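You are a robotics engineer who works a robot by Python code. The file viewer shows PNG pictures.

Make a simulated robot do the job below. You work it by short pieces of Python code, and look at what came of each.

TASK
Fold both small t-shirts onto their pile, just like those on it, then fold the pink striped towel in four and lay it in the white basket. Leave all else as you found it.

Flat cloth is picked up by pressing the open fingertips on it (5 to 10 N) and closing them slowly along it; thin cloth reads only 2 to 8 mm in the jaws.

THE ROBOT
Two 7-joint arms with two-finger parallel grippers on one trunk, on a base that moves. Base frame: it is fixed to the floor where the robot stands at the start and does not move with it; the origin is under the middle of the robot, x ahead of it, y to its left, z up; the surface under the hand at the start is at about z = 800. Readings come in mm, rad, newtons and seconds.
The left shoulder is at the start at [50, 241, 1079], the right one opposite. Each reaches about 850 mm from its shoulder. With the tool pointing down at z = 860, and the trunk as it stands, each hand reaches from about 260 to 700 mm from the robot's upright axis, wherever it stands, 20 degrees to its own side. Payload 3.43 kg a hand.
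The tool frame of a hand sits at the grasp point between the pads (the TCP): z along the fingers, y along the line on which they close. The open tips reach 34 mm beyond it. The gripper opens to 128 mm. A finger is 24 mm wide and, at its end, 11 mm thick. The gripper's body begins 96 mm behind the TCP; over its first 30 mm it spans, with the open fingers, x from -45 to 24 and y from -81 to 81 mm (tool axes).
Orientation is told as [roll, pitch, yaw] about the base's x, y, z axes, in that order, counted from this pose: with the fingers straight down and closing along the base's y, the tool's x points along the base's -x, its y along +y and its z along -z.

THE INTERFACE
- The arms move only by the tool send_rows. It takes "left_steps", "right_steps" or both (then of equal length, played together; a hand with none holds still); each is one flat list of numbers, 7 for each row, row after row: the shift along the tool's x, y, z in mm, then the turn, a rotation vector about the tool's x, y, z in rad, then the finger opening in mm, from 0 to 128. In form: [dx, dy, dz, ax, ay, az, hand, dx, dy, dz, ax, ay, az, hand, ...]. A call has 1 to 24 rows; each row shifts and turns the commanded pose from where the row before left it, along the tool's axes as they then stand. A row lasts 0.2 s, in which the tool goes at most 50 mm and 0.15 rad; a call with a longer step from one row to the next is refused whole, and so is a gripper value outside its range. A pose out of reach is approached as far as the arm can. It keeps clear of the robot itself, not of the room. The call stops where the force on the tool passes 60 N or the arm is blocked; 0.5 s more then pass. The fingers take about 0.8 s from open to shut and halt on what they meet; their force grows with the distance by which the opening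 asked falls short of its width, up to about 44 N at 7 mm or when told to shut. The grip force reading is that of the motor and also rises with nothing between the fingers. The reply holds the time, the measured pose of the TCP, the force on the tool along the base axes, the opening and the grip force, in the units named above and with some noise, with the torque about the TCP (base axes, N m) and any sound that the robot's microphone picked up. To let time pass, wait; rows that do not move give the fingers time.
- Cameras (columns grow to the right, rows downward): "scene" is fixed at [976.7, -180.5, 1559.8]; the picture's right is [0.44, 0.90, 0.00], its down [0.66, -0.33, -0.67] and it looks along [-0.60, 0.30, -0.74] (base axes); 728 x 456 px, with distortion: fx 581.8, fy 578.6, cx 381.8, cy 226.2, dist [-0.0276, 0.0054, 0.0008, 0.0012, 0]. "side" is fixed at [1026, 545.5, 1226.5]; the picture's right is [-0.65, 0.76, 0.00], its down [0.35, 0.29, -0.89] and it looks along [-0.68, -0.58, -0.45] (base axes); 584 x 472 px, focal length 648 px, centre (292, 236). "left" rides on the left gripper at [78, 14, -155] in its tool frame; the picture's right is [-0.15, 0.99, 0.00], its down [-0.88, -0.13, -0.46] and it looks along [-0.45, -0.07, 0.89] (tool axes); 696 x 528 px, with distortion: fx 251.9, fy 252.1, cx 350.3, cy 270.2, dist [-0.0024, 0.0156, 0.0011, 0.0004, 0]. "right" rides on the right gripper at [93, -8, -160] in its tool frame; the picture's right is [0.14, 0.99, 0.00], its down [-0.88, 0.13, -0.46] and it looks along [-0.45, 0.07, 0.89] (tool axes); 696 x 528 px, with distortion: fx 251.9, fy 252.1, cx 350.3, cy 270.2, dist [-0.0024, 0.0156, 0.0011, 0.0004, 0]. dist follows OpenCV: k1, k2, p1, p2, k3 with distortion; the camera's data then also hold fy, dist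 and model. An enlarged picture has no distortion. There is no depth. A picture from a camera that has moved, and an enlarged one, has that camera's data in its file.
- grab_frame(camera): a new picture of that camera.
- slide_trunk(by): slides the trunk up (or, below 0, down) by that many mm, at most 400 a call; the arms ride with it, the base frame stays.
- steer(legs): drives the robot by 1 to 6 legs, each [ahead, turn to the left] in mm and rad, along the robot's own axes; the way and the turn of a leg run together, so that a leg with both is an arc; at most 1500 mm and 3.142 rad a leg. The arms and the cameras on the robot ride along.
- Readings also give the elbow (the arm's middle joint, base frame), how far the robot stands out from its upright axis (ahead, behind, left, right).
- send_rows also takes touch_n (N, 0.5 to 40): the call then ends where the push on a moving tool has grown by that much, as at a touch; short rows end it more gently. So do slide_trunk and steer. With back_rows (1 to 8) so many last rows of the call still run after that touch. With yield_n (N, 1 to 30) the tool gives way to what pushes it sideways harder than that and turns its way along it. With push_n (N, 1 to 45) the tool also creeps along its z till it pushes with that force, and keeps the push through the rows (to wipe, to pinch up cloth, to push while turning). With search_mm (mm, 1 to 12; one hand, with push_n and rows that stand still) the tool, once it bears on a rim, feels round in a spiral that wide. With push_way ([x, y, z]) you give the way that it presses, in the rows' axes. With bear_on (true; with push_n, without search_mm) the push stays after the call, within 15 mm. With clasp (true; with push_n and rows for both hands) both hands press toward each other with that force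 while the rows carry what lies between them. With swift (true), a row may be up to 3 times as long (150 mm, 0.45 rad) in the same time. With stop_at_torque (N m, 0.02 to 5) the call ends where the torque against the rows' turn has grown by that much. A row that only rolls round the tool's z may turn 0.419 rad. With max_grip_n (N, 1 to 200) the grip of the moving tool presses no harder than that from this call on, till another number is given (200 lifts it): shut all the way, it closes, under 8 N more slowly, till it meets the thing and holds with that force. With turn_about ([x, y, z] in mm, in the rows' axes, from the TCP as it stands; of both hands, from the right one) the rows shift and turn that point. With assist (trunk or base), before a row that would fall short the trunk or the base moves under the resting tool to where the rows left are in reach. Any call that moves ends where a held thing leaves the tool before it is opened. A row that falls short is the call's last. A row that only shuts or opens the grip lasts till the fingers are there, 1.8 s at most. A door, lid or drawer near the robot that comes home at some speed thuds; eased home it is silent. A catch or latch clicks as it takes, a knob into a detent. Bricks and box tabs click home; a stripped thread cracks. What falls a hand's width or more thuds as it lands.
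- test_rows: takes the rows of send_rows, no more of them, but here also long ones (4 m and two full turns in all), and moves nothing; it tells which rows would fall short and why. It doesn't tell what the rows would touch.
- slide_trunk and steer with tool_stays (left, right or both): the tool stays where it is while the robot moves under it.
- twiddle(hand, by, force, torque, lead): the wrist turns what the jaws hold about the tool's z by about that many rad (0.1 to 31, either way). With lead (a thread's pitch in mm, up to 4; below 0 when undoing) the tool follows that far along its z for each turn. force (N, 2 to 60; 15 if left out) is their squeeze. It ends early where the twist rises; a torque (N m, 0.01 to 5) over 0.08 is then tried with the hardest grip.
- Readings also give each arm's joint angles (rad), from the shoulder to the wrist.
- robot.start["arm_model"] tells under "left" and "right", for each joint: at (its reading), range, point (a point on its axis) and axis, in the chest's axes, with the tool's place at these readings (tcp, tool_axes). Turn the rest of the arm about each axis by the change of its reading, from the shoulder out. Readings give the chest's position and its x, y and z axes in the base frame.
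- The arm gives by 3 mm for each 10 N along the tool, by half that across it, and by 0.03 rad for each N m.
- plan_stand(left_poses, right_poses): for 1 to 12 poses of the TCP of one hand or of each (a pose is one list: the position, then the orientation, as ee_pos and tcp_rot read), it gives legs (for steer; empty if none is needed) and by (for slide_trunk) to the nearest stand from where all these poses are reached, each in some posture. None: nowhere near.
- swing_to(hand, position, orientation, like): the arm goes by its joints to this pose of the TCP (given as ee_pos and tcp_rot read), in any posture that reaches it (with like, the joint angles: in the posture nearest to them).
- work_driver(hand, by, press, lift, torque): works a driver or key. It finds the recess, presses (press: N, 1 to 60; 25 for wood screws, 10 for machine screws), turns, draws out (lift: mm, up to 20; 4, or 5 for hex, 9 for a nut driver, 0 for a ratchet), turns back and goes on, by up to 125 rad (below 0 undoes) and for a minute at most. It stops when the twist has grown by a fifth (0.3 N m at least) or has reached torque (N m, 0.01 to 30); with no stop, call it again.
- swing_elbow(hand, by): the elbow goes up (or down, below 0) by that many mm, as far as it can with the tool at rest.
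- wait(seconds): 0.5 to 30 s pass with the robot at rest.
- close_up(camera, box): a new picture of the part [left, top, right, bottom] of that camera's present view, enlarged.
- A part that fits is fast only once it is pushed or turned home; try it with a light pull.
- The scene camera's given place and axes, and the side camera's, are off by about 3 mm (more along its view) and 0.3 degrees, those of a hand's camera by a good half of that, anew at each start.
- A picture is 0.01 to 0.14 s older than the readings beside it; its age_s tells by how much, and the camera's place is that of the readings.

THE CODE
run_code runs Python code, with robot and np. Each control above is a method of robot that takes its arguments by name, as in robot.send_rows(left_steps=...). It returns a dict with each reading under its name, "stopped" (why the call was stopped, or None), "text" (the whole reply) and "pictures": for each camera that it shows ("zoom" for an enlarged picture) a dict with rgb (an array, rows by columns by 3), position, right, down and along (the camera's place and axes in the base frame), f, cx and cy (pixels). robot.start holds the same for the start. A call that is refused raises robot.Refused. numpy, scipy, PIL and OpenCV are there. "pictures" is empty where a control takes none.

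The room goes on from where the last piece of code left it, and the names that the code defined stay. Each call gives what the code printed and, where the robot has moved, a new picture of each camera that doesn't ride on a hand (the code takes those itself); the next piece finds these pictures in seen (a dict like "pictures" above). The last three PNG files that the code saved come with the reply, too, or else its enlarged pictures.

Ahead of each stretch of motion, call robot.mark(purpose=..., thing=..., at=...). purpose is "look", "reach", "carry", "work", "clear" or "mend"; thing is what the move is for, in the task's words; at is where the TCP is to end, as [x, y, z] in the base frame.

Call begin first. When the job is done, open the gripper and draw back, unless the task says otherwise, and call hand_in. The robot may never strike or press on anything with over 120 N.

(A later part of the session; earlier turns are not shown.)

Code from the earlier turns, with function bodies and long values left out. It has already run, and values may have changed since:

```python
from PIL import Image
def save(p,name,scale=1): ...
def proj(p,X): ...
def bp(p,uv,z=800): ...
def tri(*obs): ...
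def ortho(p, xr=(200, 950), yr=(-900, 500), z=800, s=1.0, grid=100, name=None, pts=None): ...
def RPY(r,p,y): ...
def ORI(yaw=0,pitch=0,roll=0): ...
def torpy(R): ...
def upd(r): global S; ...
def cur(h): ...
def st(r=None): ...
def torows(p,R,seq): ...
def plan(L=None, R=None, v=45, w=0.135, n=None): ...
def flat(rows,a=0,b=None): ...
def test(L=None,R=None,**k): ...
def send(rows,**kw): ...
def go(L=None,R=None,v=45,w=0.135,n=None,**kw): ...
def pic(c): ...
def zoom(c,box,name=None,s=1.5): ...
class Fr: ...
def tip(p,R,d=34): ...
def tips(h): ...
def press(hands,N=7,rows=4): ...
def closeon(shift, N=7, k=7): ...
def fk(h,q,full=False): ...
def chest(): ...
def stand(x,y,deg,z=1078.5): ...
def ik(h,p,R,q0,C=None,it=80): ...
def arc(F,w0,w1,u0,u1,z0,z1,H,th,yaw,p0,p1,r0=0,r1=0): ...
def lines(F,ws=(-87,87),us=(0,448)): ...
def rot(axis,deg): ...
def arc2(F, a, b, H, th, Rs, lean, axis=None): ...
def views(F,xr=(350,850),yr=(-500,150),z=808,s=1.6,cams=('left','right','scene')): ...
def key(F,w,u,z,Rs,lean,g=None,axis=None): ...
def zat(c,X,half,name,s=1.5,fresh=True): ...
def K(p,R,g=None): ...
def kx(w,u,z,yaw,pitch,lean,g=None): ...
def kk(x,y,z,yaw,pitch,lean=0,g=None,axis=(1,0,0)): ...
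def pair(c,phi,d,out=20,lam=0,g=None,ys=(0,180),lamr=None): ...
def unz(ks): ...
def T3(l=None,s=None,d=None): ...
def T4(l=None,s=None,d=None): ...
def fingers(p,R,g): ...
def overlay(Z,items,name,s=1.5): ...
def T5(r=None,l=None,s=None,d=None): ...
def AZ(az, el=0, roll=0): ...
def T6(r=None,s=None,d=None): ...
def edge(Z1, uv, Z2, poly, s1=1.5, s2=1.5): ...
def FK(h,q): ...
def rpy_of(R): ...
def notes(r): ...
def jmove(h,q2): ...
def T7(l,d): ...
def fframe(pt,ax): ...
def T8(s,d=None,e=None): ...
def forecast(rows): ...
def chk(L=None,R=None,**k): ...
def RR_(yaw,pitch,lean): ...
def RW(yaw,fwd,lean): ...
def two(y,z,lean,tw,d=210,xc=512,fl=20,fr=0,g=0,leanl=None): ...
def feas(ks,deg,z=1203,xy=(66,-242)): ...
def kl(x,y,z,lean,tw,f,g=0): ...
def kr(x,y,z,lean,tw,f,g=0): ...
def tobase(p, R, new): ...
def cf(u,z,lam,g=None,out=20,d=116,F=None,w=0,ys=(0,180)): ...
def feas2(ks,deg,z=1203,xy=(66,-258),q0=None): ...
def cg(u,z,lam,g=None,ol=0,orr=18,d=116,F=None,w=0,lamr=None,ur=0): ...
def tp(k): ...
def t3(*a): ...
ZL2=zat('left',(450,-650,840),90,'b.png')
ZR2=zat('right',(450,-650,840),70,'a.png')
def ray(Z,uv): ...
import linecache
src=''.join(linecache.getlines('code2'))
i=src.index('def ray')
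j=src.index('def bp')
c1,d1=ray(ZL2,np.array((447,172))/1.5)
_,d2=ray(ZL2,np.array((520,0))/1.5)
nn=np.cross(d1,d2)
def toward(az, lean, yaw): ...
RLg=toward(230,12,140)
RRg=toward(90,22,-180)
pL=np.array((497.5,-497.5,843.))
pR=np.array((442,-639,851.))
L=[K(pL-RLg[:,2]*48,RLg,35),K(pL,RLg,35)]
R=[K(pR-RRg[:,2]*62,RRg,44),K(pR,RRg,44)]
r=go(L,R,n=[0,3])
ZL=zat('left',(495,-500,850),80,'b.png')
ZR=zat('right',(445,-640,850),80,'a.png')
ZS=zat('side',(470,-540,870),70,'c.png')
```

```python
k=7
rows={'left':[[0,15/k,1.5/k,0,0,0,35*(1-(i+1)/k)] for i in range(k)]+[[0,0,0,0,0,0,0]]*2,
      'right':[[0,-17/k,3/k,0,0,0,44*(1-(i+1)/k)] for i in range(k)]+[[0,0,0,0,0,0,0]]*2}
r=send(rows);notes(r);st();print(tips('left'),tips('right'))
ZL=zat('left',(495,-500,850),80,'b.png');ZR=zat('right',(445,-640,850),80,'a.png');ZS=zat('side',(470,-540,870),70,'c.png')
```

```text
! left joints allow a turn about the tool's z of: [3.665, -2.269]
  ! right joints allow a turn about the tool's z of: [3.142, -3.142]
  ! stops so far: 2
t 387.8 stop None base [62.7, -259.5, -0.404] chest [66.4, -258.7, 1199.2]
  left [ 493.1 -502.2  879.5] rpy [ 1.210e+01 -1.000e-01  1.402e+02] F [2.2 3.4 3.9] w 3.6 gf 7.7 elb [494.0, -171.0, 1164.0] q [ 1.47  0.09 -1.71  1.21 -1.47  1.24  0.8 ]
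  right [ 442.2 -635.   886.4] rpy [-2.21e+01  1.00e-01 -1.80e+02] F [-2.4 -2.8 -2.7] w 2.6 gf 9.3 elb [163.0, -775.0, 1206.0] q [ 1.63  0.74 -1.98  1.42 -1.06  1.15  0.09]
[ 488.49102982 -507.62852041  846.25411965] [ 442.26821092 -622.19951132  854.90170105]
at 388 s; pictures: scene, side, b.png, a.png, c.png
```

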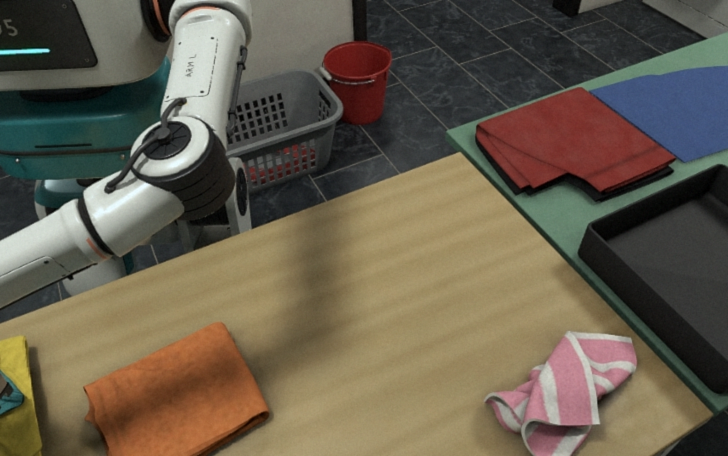

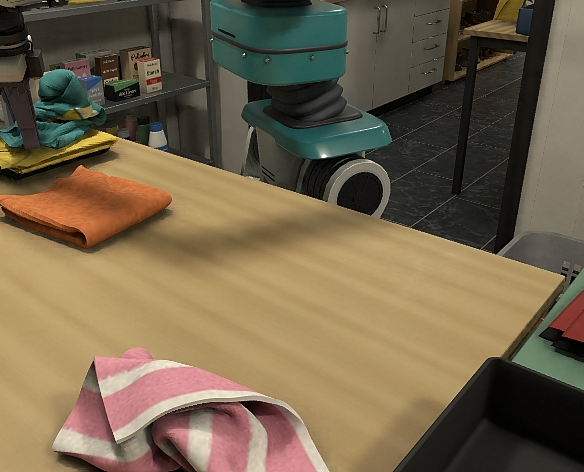

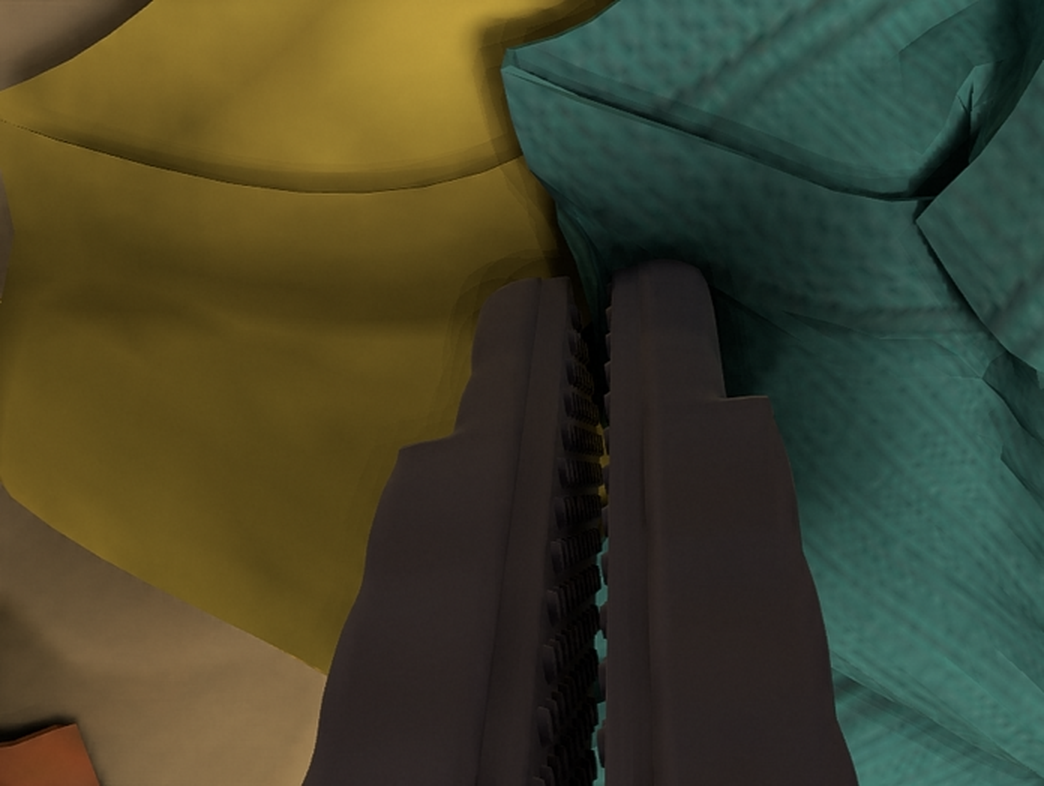

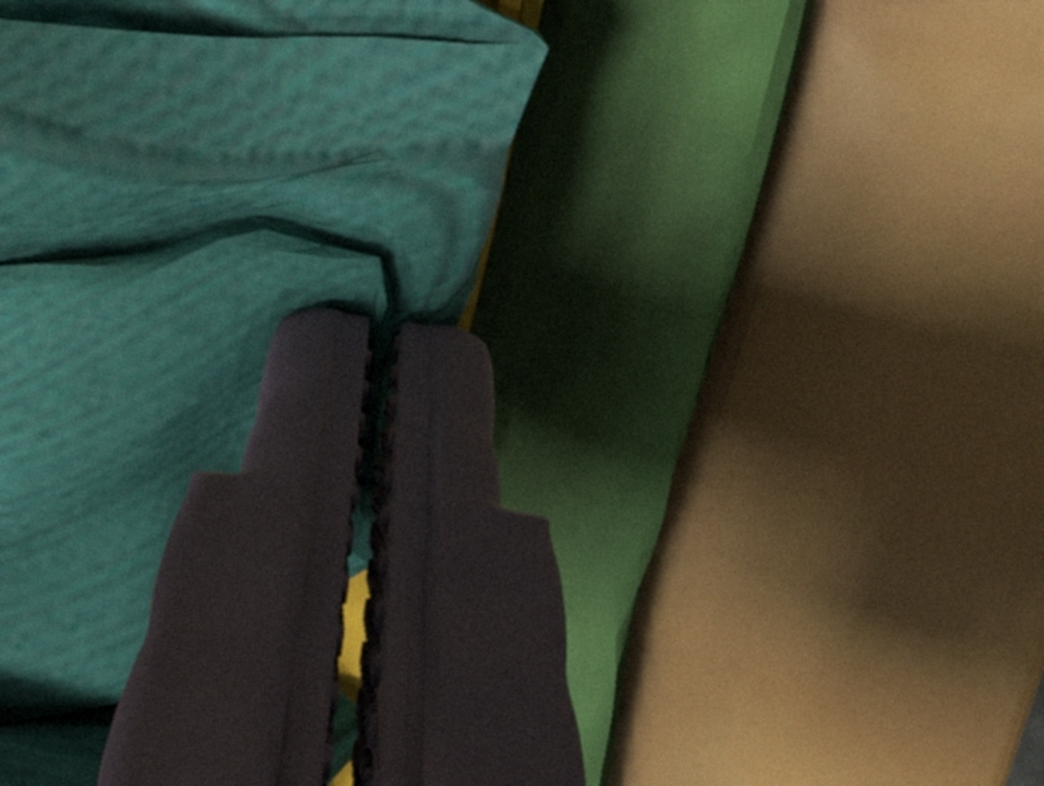

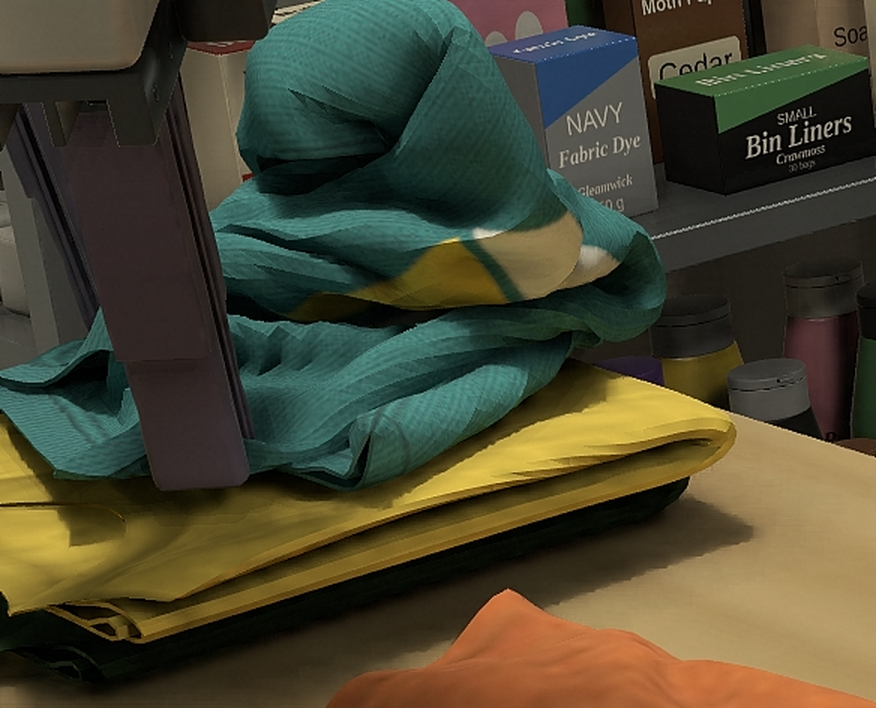

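```python
k1=(K((487,-503,885),toward(235,12,132)),K((446,-626,895),toward(90,22,-168)))
k2=(K((478,-490,960),toward(255,15,108)),K((455,-630,965),toward(80,21,-128)))
k3=pair((462,-560,1050),88,150,19,-10)
k4=pair((455,-555,1180),88,154,19,-22)
k5=pair((455,-550,1300),88,156,19,-32)
L,R=unz([k1,k2,k3,k4,k5]);chk(L,R)
L,R=unz([k1,k2,k3])
if chk(L,R,v=35):
    robot.mark(purpose='mend',thing='teal t-shirt',at=[float(v) for v in L[-1][0]])
    r=go(L,R,v=35);notes(r);st()
    ZS=zat('side',(450,-540,930),100,'c.png')
    a=pic('left')['rgb'];b=pic('right')['rgb'];Image.fromarray(np.hstack([a,b]).astype(np.uint8)).save('b.png')
```

```text
20 rows; every row is in reach
   left lowest elbow (0, array([ 497., -165., 1175.])) limit margin (np.float64(0.31), 'j6', 19) q end [ 2.32  0.16 -1.34  1.53 -1.44  1.7   0.14]
   right lowest elbow (0, array([ 161., -776., 1214.])) limit margin (np.float64(0.43), 'j6', 19) q end [ 2.22  0.87 -1.45  1.45 -1.04  1.58 -1.25]
14 rows; every row is in reach
   left lowest elbow (0, array([ 497., -165., 1175.])) limit margin (np.float64(0.51), 'j2', 0) q end [ 1.84  0.29 -1.54  1.78 -1.55  1.35  0.29]
   right lowest elbow (0, array([ 161., -776., 1214.])) limit margin (np.float64(0.58), 'j6', 13) q end [ 1.87  0.86 -1.67  1.55 -1.12  1.43 -1.28]
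  ! left joints allow a turn about the tool's z of: [3.142, -2.793]
  ! right joints allow a turn about the tool's z of: [4.538, -1.745]
  ! stops so far: 2
t 391.9 stop None base [62.7, -259.5, -0.404] chest [66.5, -259.0, 1200.5]
  left [ 459.1 -474.6 1081.1] rpy [-10.3  18.6  84.3] F [-0.7  1.5 -1.5] w 3.6 gf 7.4 elb [503.0, -107.0, 1282.0] q [ 1.84  0.29 -1.54  1.78 -1.55  1.35  0.28]
  right [ 453.  -645.4 1082. ] rpy [ 10.5  18.6 -88.8] F [-0.1 -1.7 -1.3] w 2.6 gf 9.2 elb [122.0, -787.0, 1260.0] q [ 1.86  0.87 -1.66  1.56 -1.13  1.44 -1.27]
at 393 s; pictures: scene, side, c.png, b.png
```

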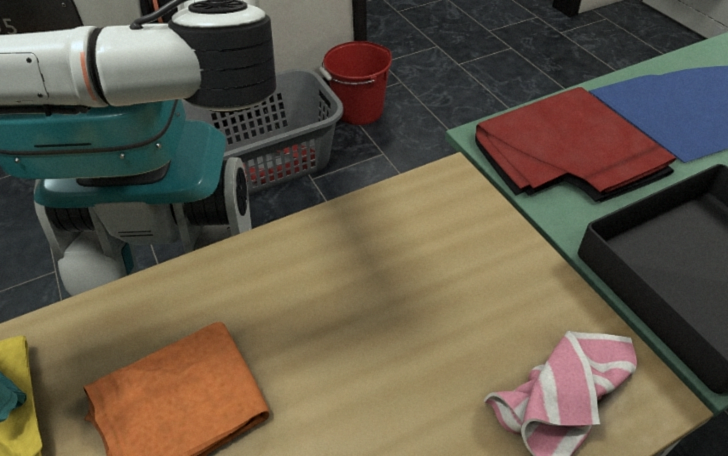

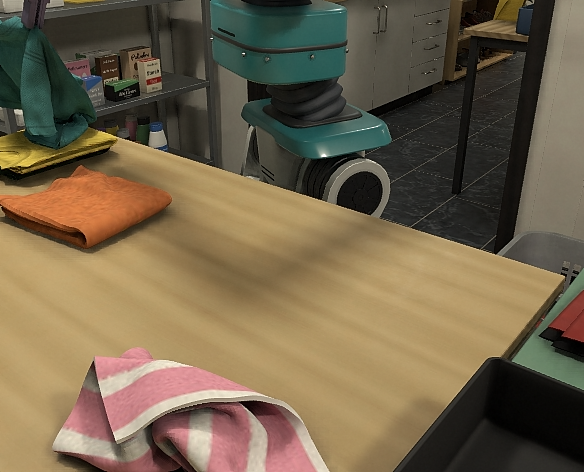

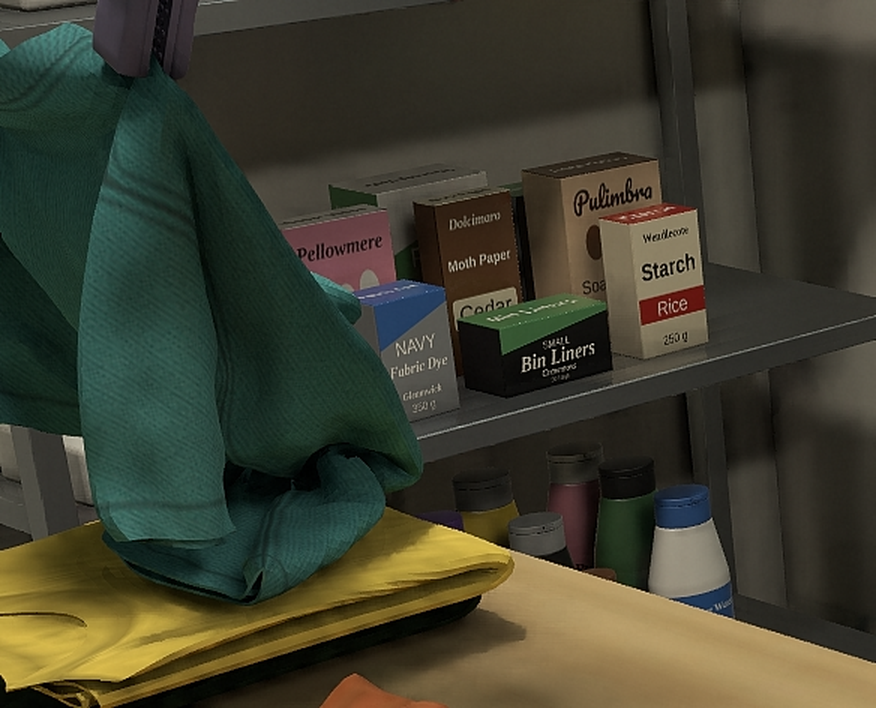

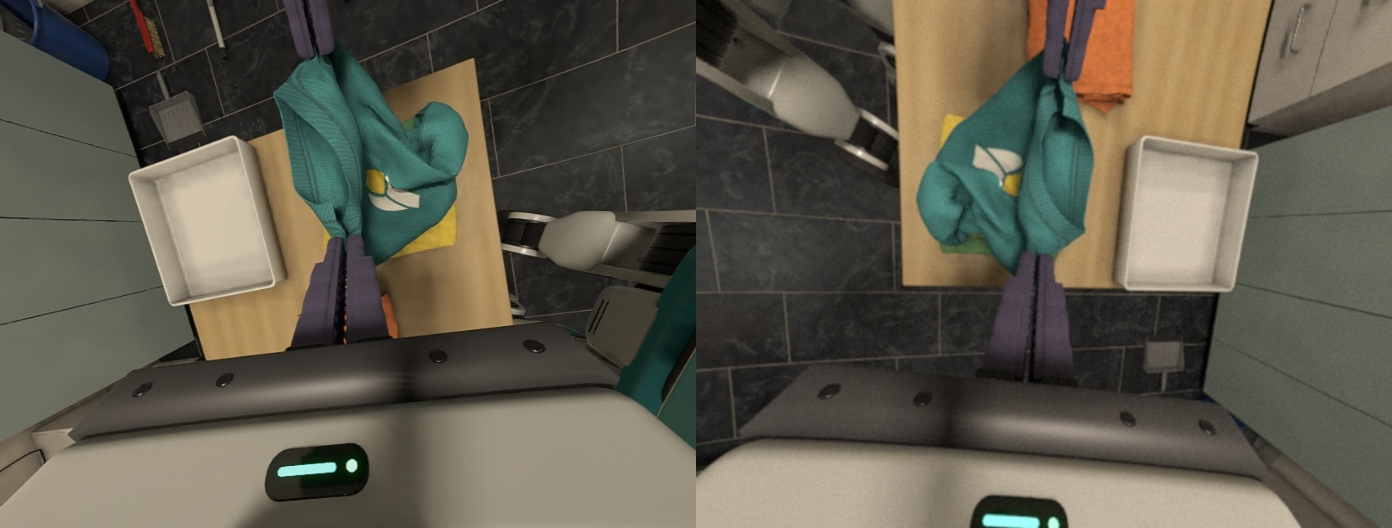

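```python
k4=pair((450,-555,1180),88,157,19,-22)
k5=pair((450,-545,1305),88,160,19,-32)
L,R=unz([k4,k5])
if chk(L,R,v=35):
    r=go(L,R,v=35);notes(r);st()
    ZS=zat('side',(450,-540,1000),200,'c.png')
    a=pic('left')['rgb'];b=pic('right')['rgb'];Image.fromarray(np.hstack([a,b]).astype(np.uint8)).save('b.png')
```

```text
8 rows; every row is in reach
   left lowest elbow (0, array([ 496., -108., 1302.])) limit margin (np.float64(0.3), 'j6', 7) q end [ 2.33  0.18 -1.33  1.55 -1.42  1.71  0.15]
   right lowest elbow (0, array([ 110., -789., 1268.])) limit margin (np.float64(0.42), 'j6', 7) q end [ 2.22  0.88 -1.44  1.47 -1.04  1.59 -1.23]
  ! left joints allow a turn about the tool's z of: [3.142, -2.967]
  ! right joints allow a turn about the tool's z of: [4.538, -1.745]
  ! stops so far: 2
t 395.5 stop None base [62.7, -259.5, -0.404] chest [66.8, -259.2, 1200.6]
  left [ 436.2 -453.6 1332.1] rpy [-33.3  16.3  77.9] F [-1.8  0.9 -3. ] w 3.6 gf 7.6 elb [423.0, -109.0, 1417.0] q [ 2.34  0.18 -1.34  1.55 -1.42  1.7   0.15]
  right [ 430.3 -635.3 1331.8] rpy [ 33.2  15.9 -81.6] F [-0.1 -1.4 -0.3] w 2.6 gf 9.4 elb [85.0, -773.0, 1334.0] q [ 2.23  0.87 -1.44  1.46 -1.04  1.59 -1.24]
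at 397 s; pictures: scene, side, c.png, b.png
```

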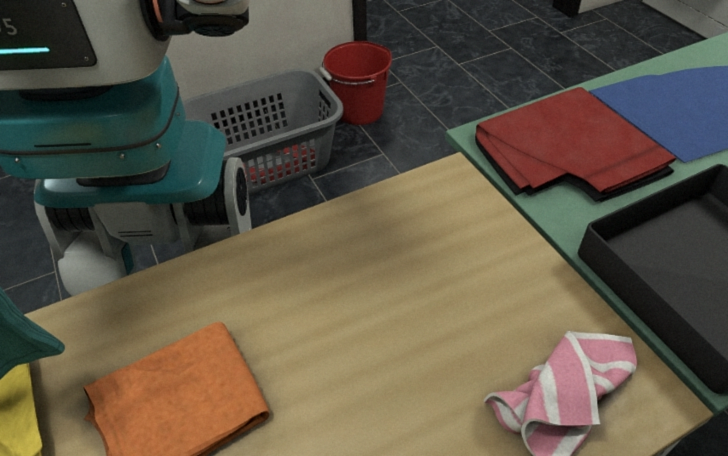

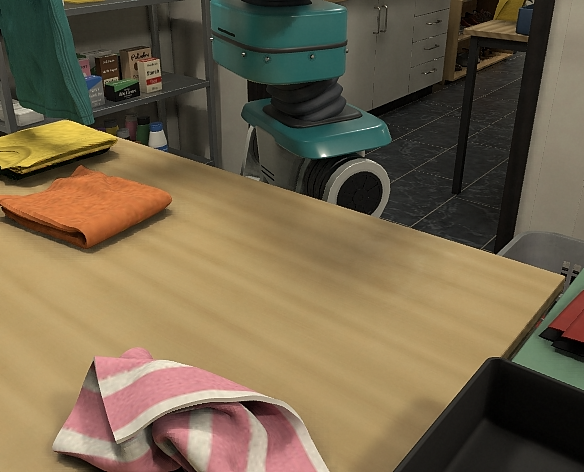

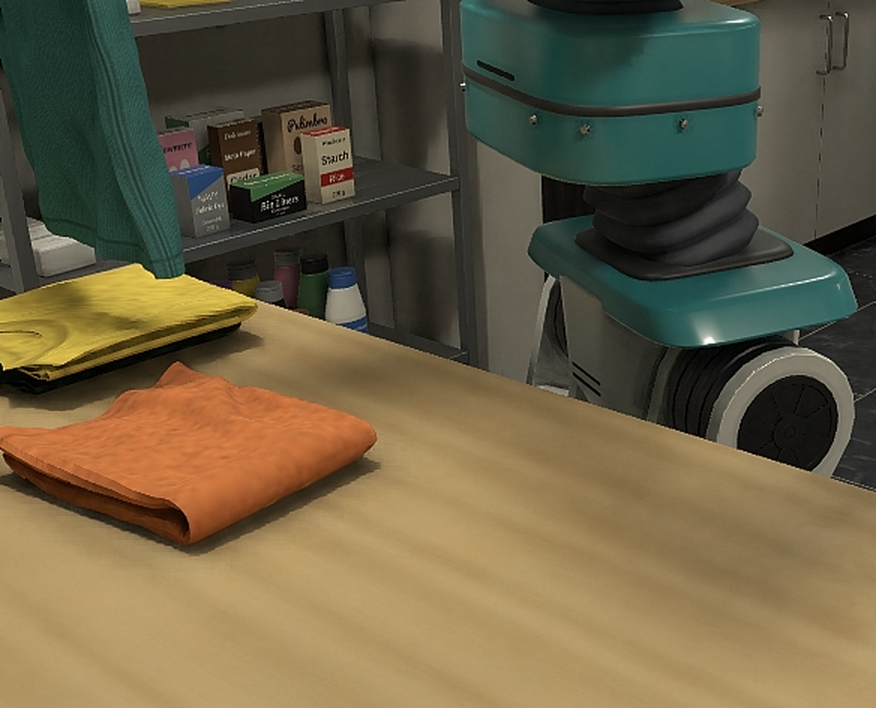

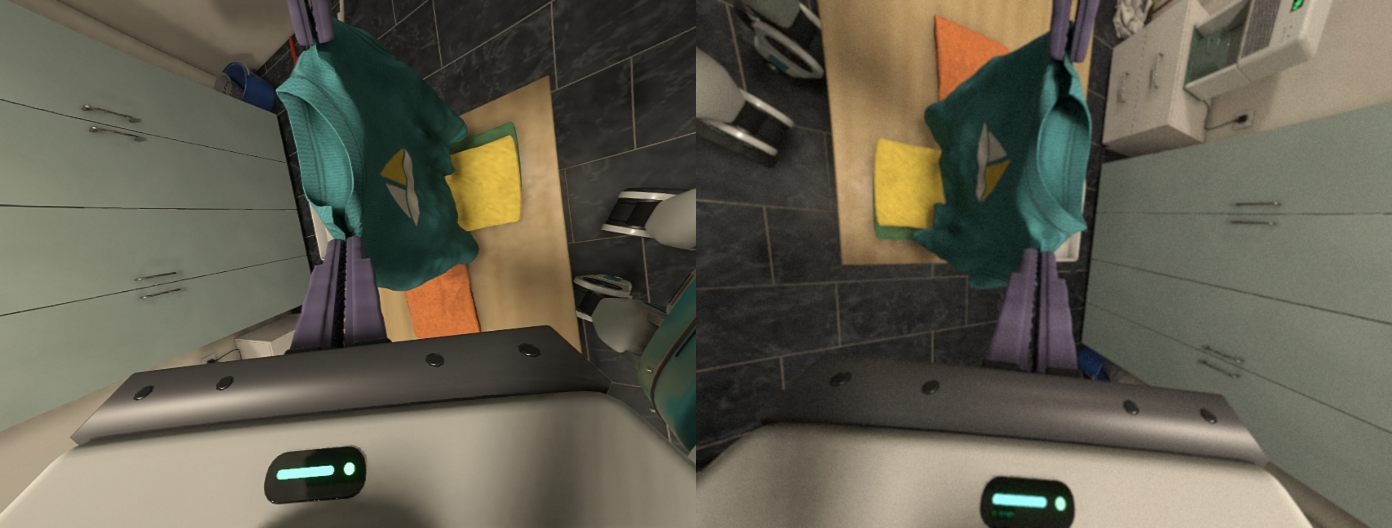

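```python
robot.mark(purpose='carry',thing='teal t-shirt',at=[400,100,860])
r=upd(robot.steer(legs=[[0,0.88]]));notes(r);st();print(tips('left'),tips('right'))
ks=[pair((640,15,1262),105,160,19,-40),pair((630,25,1190),97,160,19,-40),pair((585,28,1090),95,160,19,-38),pair((520,28,980),95,160,19,-32),pair((455,26,880),95,160,19,-24),pair((410,24,822),95,160,19,-18)]
L,R=unz(ks);chk(L,R)
```

```text
! stops so far: 2
t 400.1 stop None base [64.2, -259.1, 0.494] chest [66.6, -259.0, 1200.6]
  left [ 448.5  -90.  1331.8] rpy [-33.6  16.1 129.3] F [-2.4  0.1 -1.7] w 3.6 gf 7.0 elb [171.0, 114.0, 1417.0] q [ 2.34  0.18 -1.34  1.55 -1.42  1.7   0.15]
  right [ 587.  -207.5 1331.5] rpy [ 33.6  16.  -29.9] F [-0.1  1.4  0.3] w 2.6 gf 9.9 elb [481.0, -565.0, 1332.0] q [ 2.22  0.88 -1.44  1.47 -1.04  1.59 -1.23]
[ 468.02454656  -84.16384604 1304.58361912] [ 589.61323361 -187.31121279 1304.26796223]
19 rows; every row is in reach
   left lowest elbow (18, array([  40.,  277., 1135.])) limit margin (np.float64(0.38), 'j6', 0) q end [ 1.23  0.96 -1.57  1.82 -1.64  0.93 -1.23]
   right lowest elbow (18, array([ 522., -355., 1196.])) limit margin (np.float64(0.41), 'j4', 15) q end [ 1.59  0.25 -2.07  2.06 -2.31  1.12  0.86]
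at 400 s; pictures: scene, side
```

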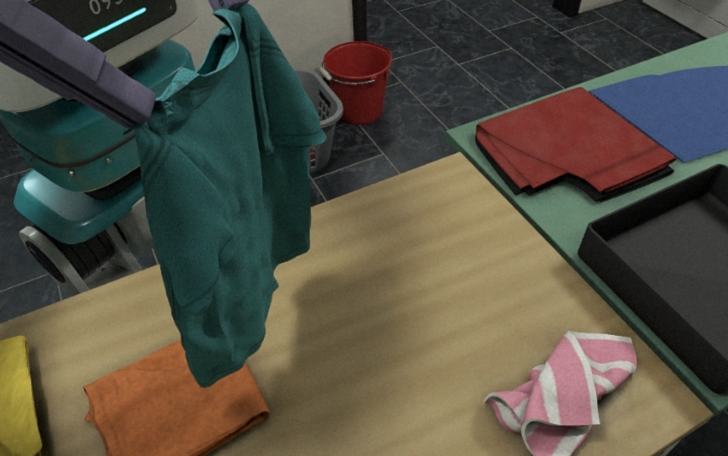

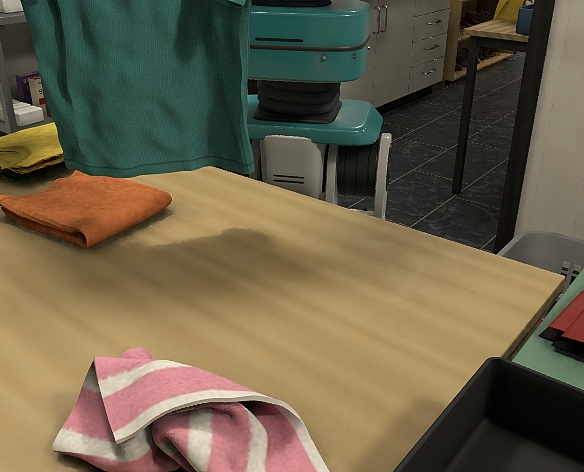

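```python
ks=[pair((640,20,1262),105,160,19,-40),pair((640,32,1190),97,160,19,-40),pair((595,34,1090),95,160,19,-38),pair((530,33,980),95,160,19,-32),pair((465,30,885),95,160,19,-24),pair((425,28,835),95,160,19,-18)]
L,R=unz(ks)
r=go(L,R,v=36);notes(r);st()
zat('side',(520,20,830),220,'c.png');ortho(pic('scene'),(230,900),(-420,370),z=808,s=1.2,name='a.png')
```

```text
! left joints allow a turn about the tool's z of: [1.745, -4.189]
  ! right joints allow a turn about the tool's z of: [3.142, -4.363]
  ! stops so far: 2
t 408.6 stop None base [64.2, -259.1, 0.496] chest [66.6, -258.9, 1200.0]
  left [406.5 117.8 865.6] rpy [-19.1  17.9  89.1] F [-1.1 -0.3  1.5] w 3.3 gf 7.3 elb [49.0, 276.0, 1135.0] q [ 1.24  0.93 -1.52  1.78 -1.62  0.98 -1.24]
  right [422.1 -63.4 865.6] rpy [ 19.2  18.2 -78.7] F [ 1.8 -0.8 -0.8] w 2.6 gf 9.4 elb [526.0, -366.0, 1199.0] q [ 1.6   0.29 -2.02  2.05 -2.27  1.12  0.79]
at 409 s; pictures: scene, side, c.png, a.png
```

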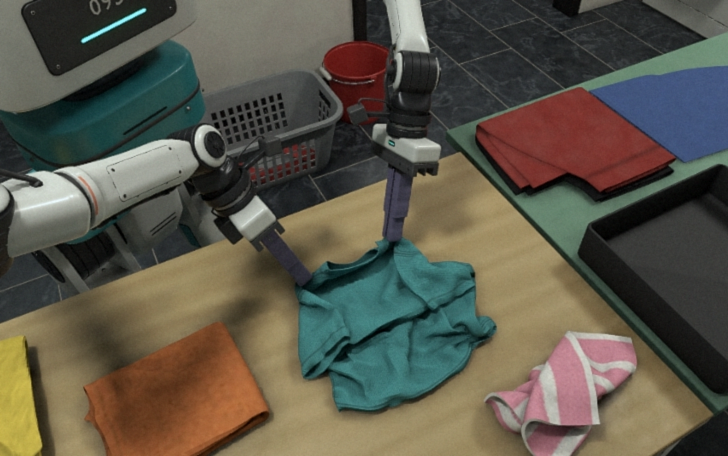

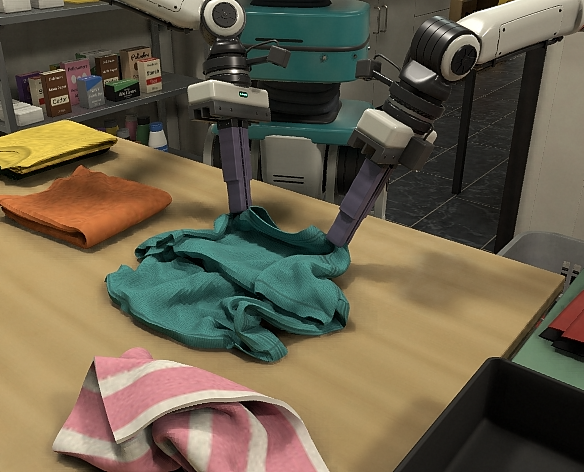

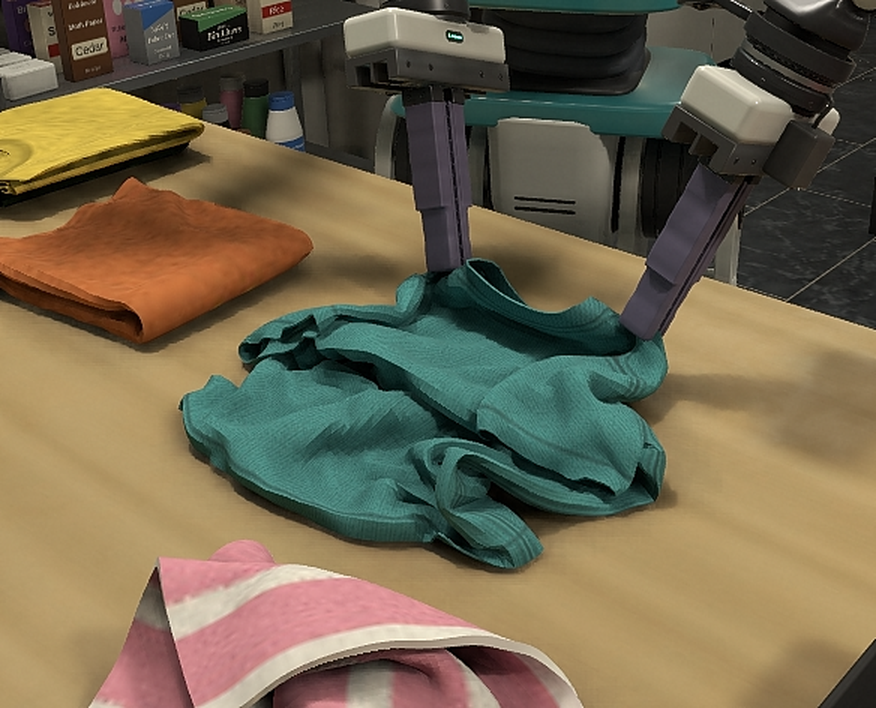

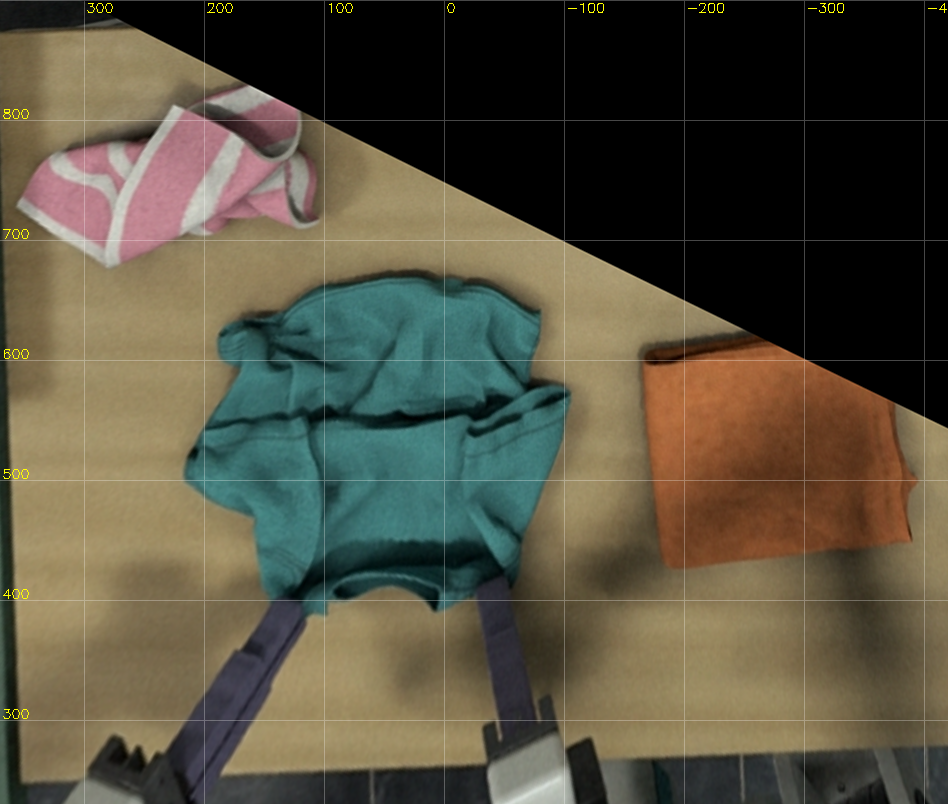

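```python
Z1=zat('scene',(520,-230,820),100,'b.png');Z2=zat('side',(450,-470,830),70,'c.png')
ortho(pic('scene'),(300,660),(-500,-120),z=832,s=2.4,grid=50,name='a.png')
for ys in[(0,180),(180,0)]:
  ks=[cf(-208,870,0,ys=ys),cf(-208,811,0,ys=ys),cf(-260,960,0,ys=ys),cf(-300,1090,0,ys=ys)]
  for dg in (28,20,12): feas2(ks,dg)
```

```text
28
   1203
   left 0/0.32 j6 | 0/0.38 j2 | 0/0.15 j6 | 0/0.02 j2
   right 0/0.55 j6 | 0/0.58 j3 | 0/0.41 j6 | 0/0.14 j6
20
   1203
   left 0/0.27 j6 | 0/0.39 j6 | 0/0.10 j6 | 0/0.02 j6
   right 0/0.46 j6 | 0/0.51 j2 | 0/0.35 j6 | 0/0.10 j6
12
   1203
   left 0/0.23 j6 | 0/0.35 j6 | 0/0.04 j6 | 0/0.02 j6
   right 0/0.20 j2 | 10/0.15 j2 | 0/0.27 j6 | 0/0.03 j6
28
   1203
   left 0/0.35 j2 | 0/0.33 j2 | 0/0.20 j2 | 0/0.06 j2
   right 0/0.47 j6 | 0/0.56 j6 | 0/0.33 j6 | 0/0.06 j6
20
   1203
   left 0/0.49 j2 | 0/0.47 j2 | 0/0.34 j2 | 0/0.20 j2
   right 0/0.41 j6 | 0/0.48 j6 | 0/0.28 j6 | 0/0.04 j6
12
   1203
   left 0/0.52 j4 | 0/0.59 j4 | 0/0.42 j6 | 0/0.25 j6
   right 0/0.20 j2 | 13/0.15 j2 | 0/0.22 j6 | 0/0.02 j6
at 409 s; pictures: b.png, c.png, a.png
```

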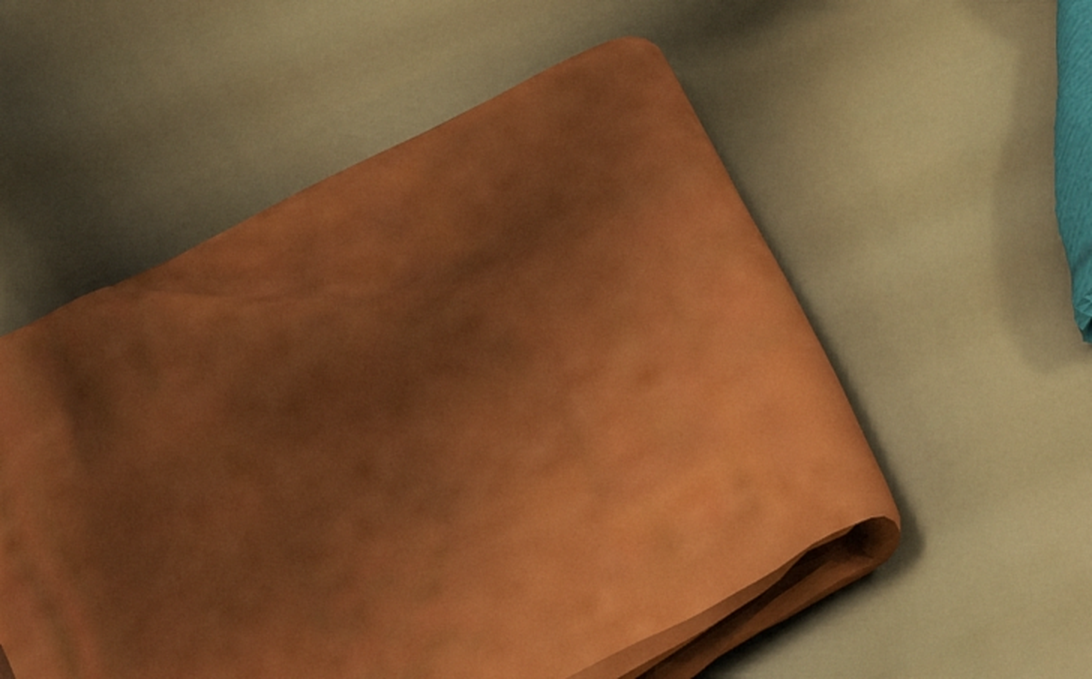

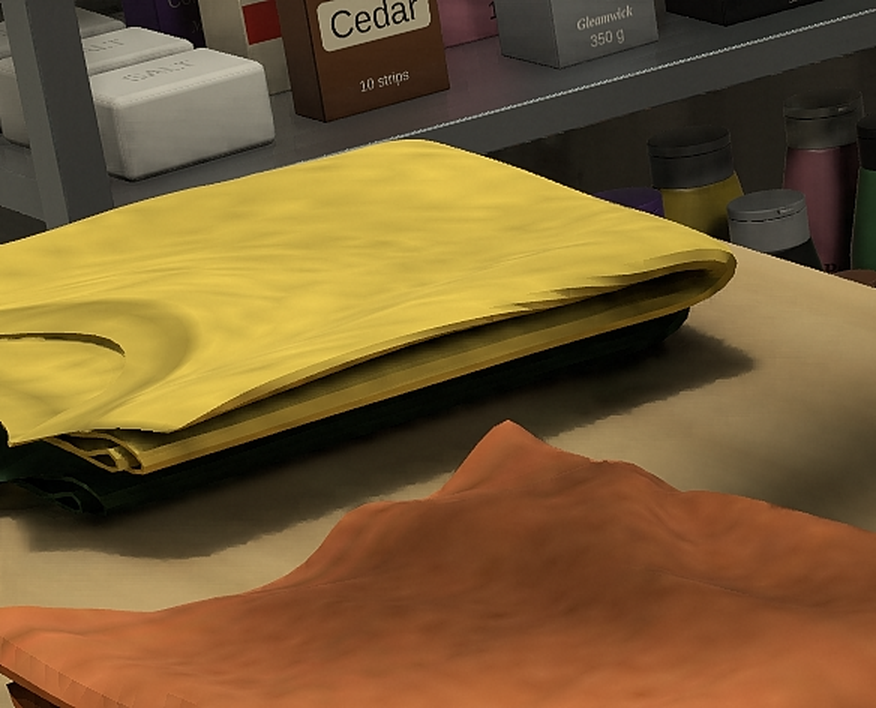

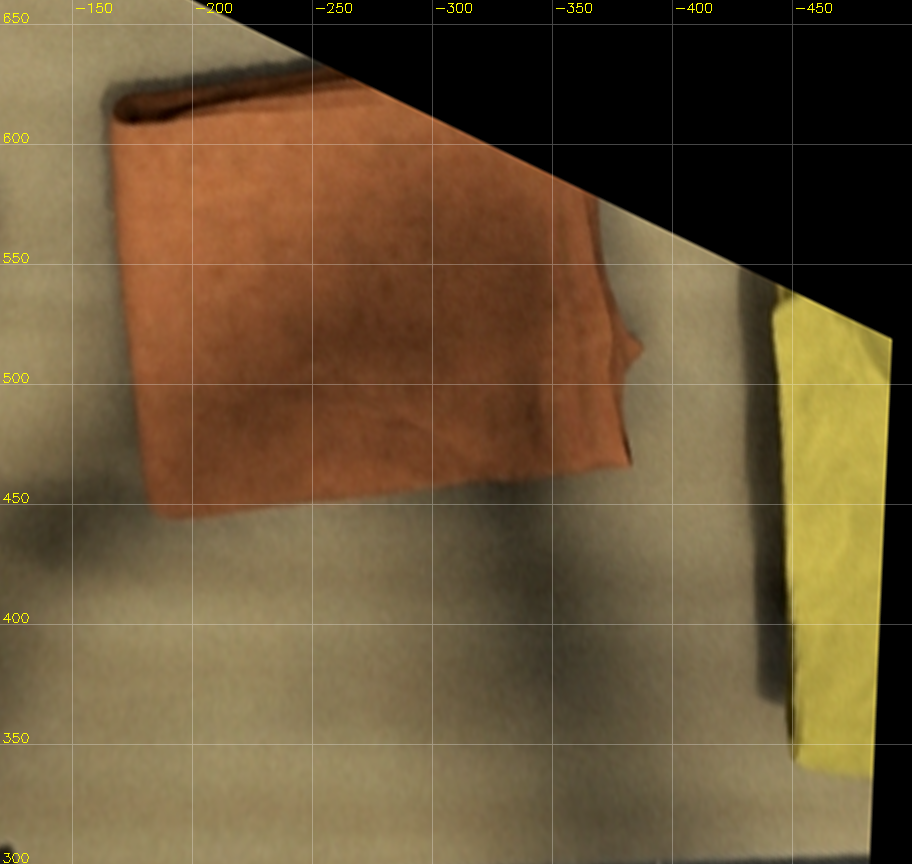

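```python
k0=pair((418,28,828),95,160,19,-18,30);k1=pair((400,28,890),95,170,15,-14,30)
RN=ORI(-87)
n0=cf(-205,905,0,36)
L=[k0[0],k1[0],K((410,20,925),RW(125,5,-8),36),K((440,-90,925),rot((0,1,0),-14)@ORI(165),36),n0[0]]
R=[k0[1],k1[1],K((420,-200,905),RW(-83,8,8),70),K((438,-395,890),RN,120),K((440,-426,850),RN,120)]
if chk(L,R,n=[3,0,0,0,0]):
    robot.mark(purpose='clear',thing='teal t-shirt',at=[float(v) for v in k1[1][0]])
    r=go(L[:2],R[:2],n=[3,0])
    robot.mark(purpose='mend',thing='pile of t-shirts',at=[440,-426,847])
    r=go(L[2:]+[(None,None,None)],R[2:]+[K((440,-426,814),RN,120)],n=[0,0,0,2]);notes(r);st()
    zat('side',(450,-470,830),70,'c.png');ortho(pic('scene'),(230,900),(-520,370),z=815,s=1.2,name='a.png');save(pic('right'),'b.png')
```

```text
19 rows; right hand would fall short: row 15 (row 15: joint 4 at its end (1 is at the shoulder); short by 33.0 mm and 0.035 rad; another posture of the arm reaches the last pose; with assist the robot looks for a place from which the rows are in reach)
   left lowest elbow (2, array([  44.,  276., 1133.])) limit margin (np.float64(0.37), 'j2', 18) q end [ 1.46 -0.03 -1.61  1.79 -2.03  1.51  1.45]
   right lowest elbow (18, array([ 387., -712., 1191.])) limit margin (np.float64(0.02), 'j4', 12) q end [ 2.02  1.58 -2.4   2.49 -1.88  1.35 -0.18]
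at 409 s; pictures: scene, side
```

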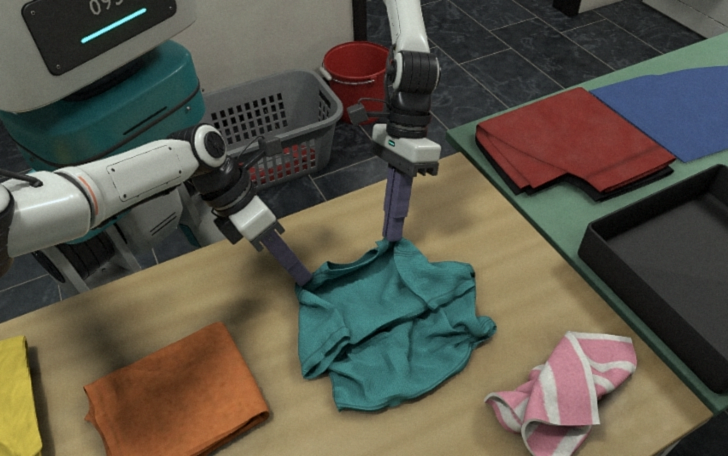

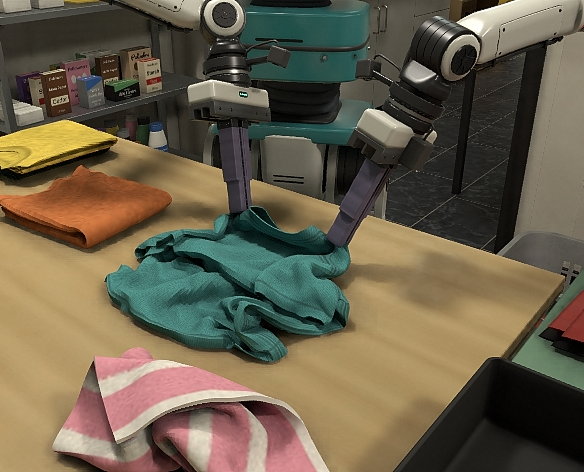

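```python
robot.mark(purpose='clear',thing='teal t-shirt',at=[float(v) for v in k1[1][0]])
r=go([k0[0],k1[0]],[k0[1],k1[1]],n=[3,0]);st()
robot.mark(purpose='mend',thing='pile of t-shirts',at=[440,-426,847])
r=upd(robot.steer(legs=[[0,-0.175]]));st()
L=[K((450,-25,915),RW(128,8,-6),36),K((460,-110,915),rot((0,1,0),-16)@ORI(168),36),n0[0],n0[0]]
R=[K((450,-270,885),RW(-87,8,8),70),K((442,-400,872),RN,120),K((440,-426,845),RN,120),K((440,-426,814),RN,120)]
ok=chk(L,R,n=[0,0,0,2])
```

```text
t 410.3 stop None base [64.2, -259.1, 0.496] chest [66.7, -258.8, 1200.4]
  left [384.1 121.  922.4] rpy [-14.4  14.6  91.3] F [-1.   0.1 -1.4] w 29.7 gf 0.0 elb [43.0, 282.0, 1166.0] q [ 1.39  0.97 -1.52  1.89 -1.58  1.17 -1.12]
  right [400.8 -65.5 922.8] rpy [ 14.3  14.1 -81.2] F [-0.6 -2.6 -1.3] w 29.7 gf 0.0 elb [521.0, -359.0, 1239.0] q [ 1.72  0.27 -1.9   2.07 -1.95  1.2   0.71]
t 411.6 stop None base [67.8, -254.5, 0.317] chest [66.4, -258.6, 1200.4]
  left [446.5  59.8 922.5] rpy [-14.4  14.6  81.1] F [-1.2 -0.1 -0.9] w 29.7 gf 0.1 elb [139.0, 277.0, 1166.0] q [ 1.39  0.97 -1.52  1.89 -1.58  1.17 -1.13]
  right [ 429.4 -127.4  922.5] rpy [ 14.4  14.2 -91.4] F [ 0.  -2.3 -1.1] w 29.7 gf 0.2 elb [496.0, -438.0, 1239.0] q [ 1.72  0.27 -1.9   2.07 -1.95  1.2   0.71]
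17 rows; every row is in reach
   left lowest elbow (14, array([ 320.,  108., 1158.])) limit margin (np.float64(0.42), 'j6', 14) q end [ 1.43  0.15 -1.59  1.93 -2.06  1.59  1.57]
   right lowest elbow (16, array([ 405., -695., 1213.])) limit margin (np.float64(0.15), 'j4', 14) q end [ 1.76  1.17 -2.27  2.32 -1.89  1.15 -0.11]
at 412 s; pictures: scene, side
```

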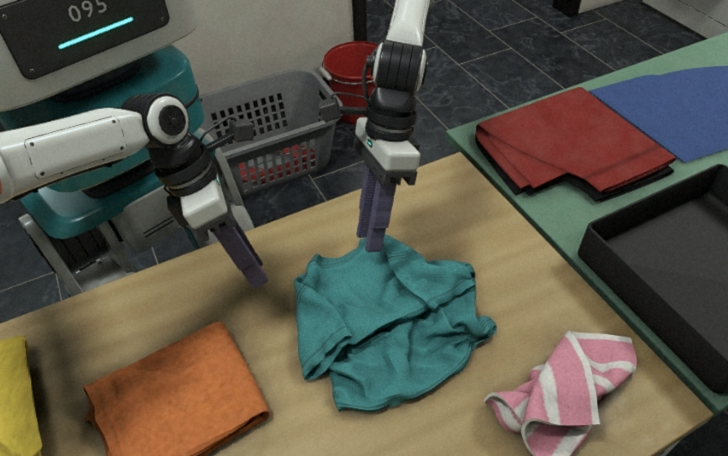

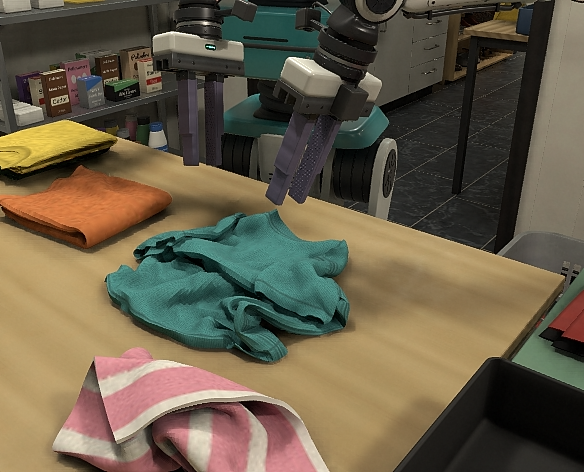

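```python
r=go(L,R,n=[0,0,0,2]);notes(r)
r=go(None,[K((441,-450,814),RN,120)],n=[5]);st()
zat('side',(450,-470,830),70,'c.png');ortho(pic('scene'),(300,660),(-500,-120),z=832,s=2.4,grid=50,name='a.png');save(pic('right'),'b.png')
```

```text
! left joints allow a turn about the tool's z of: [4.712, -1.745]
  ! right joints allow a turn about the tool's z of: [3.142, -2.967]
  ! stops so far: 2
t 417.1 stop None base [67.9, -254.5, 0.317] chest [66.5, -258.9, 1201.5]
  left [ 453.  -179.3  937. ] rpy [-1.000e-01  2.020e+01 -1.733e+02] F [-2.1  0.7 -1.1] w 35.6 gf 0.0 elb [320.0, 107.0, 1154.0] q [ 1.42  0.15 -1.58  1.93 -2.08  1.6   1.57]
  right [ 441.  -449.9  848. ] rpy [ -0.2   0.3 -86.9] F [-0.4 -1.2 -2.6] w 119.5 gf 0.0 elb [377.0, -720.0, 1202.0] q [ 1.7   1.3  -2.19  2.33 -1.9   1.18 -0.22]
at 417 s; pictures: scene, side, c.png, a.png, b.png
```

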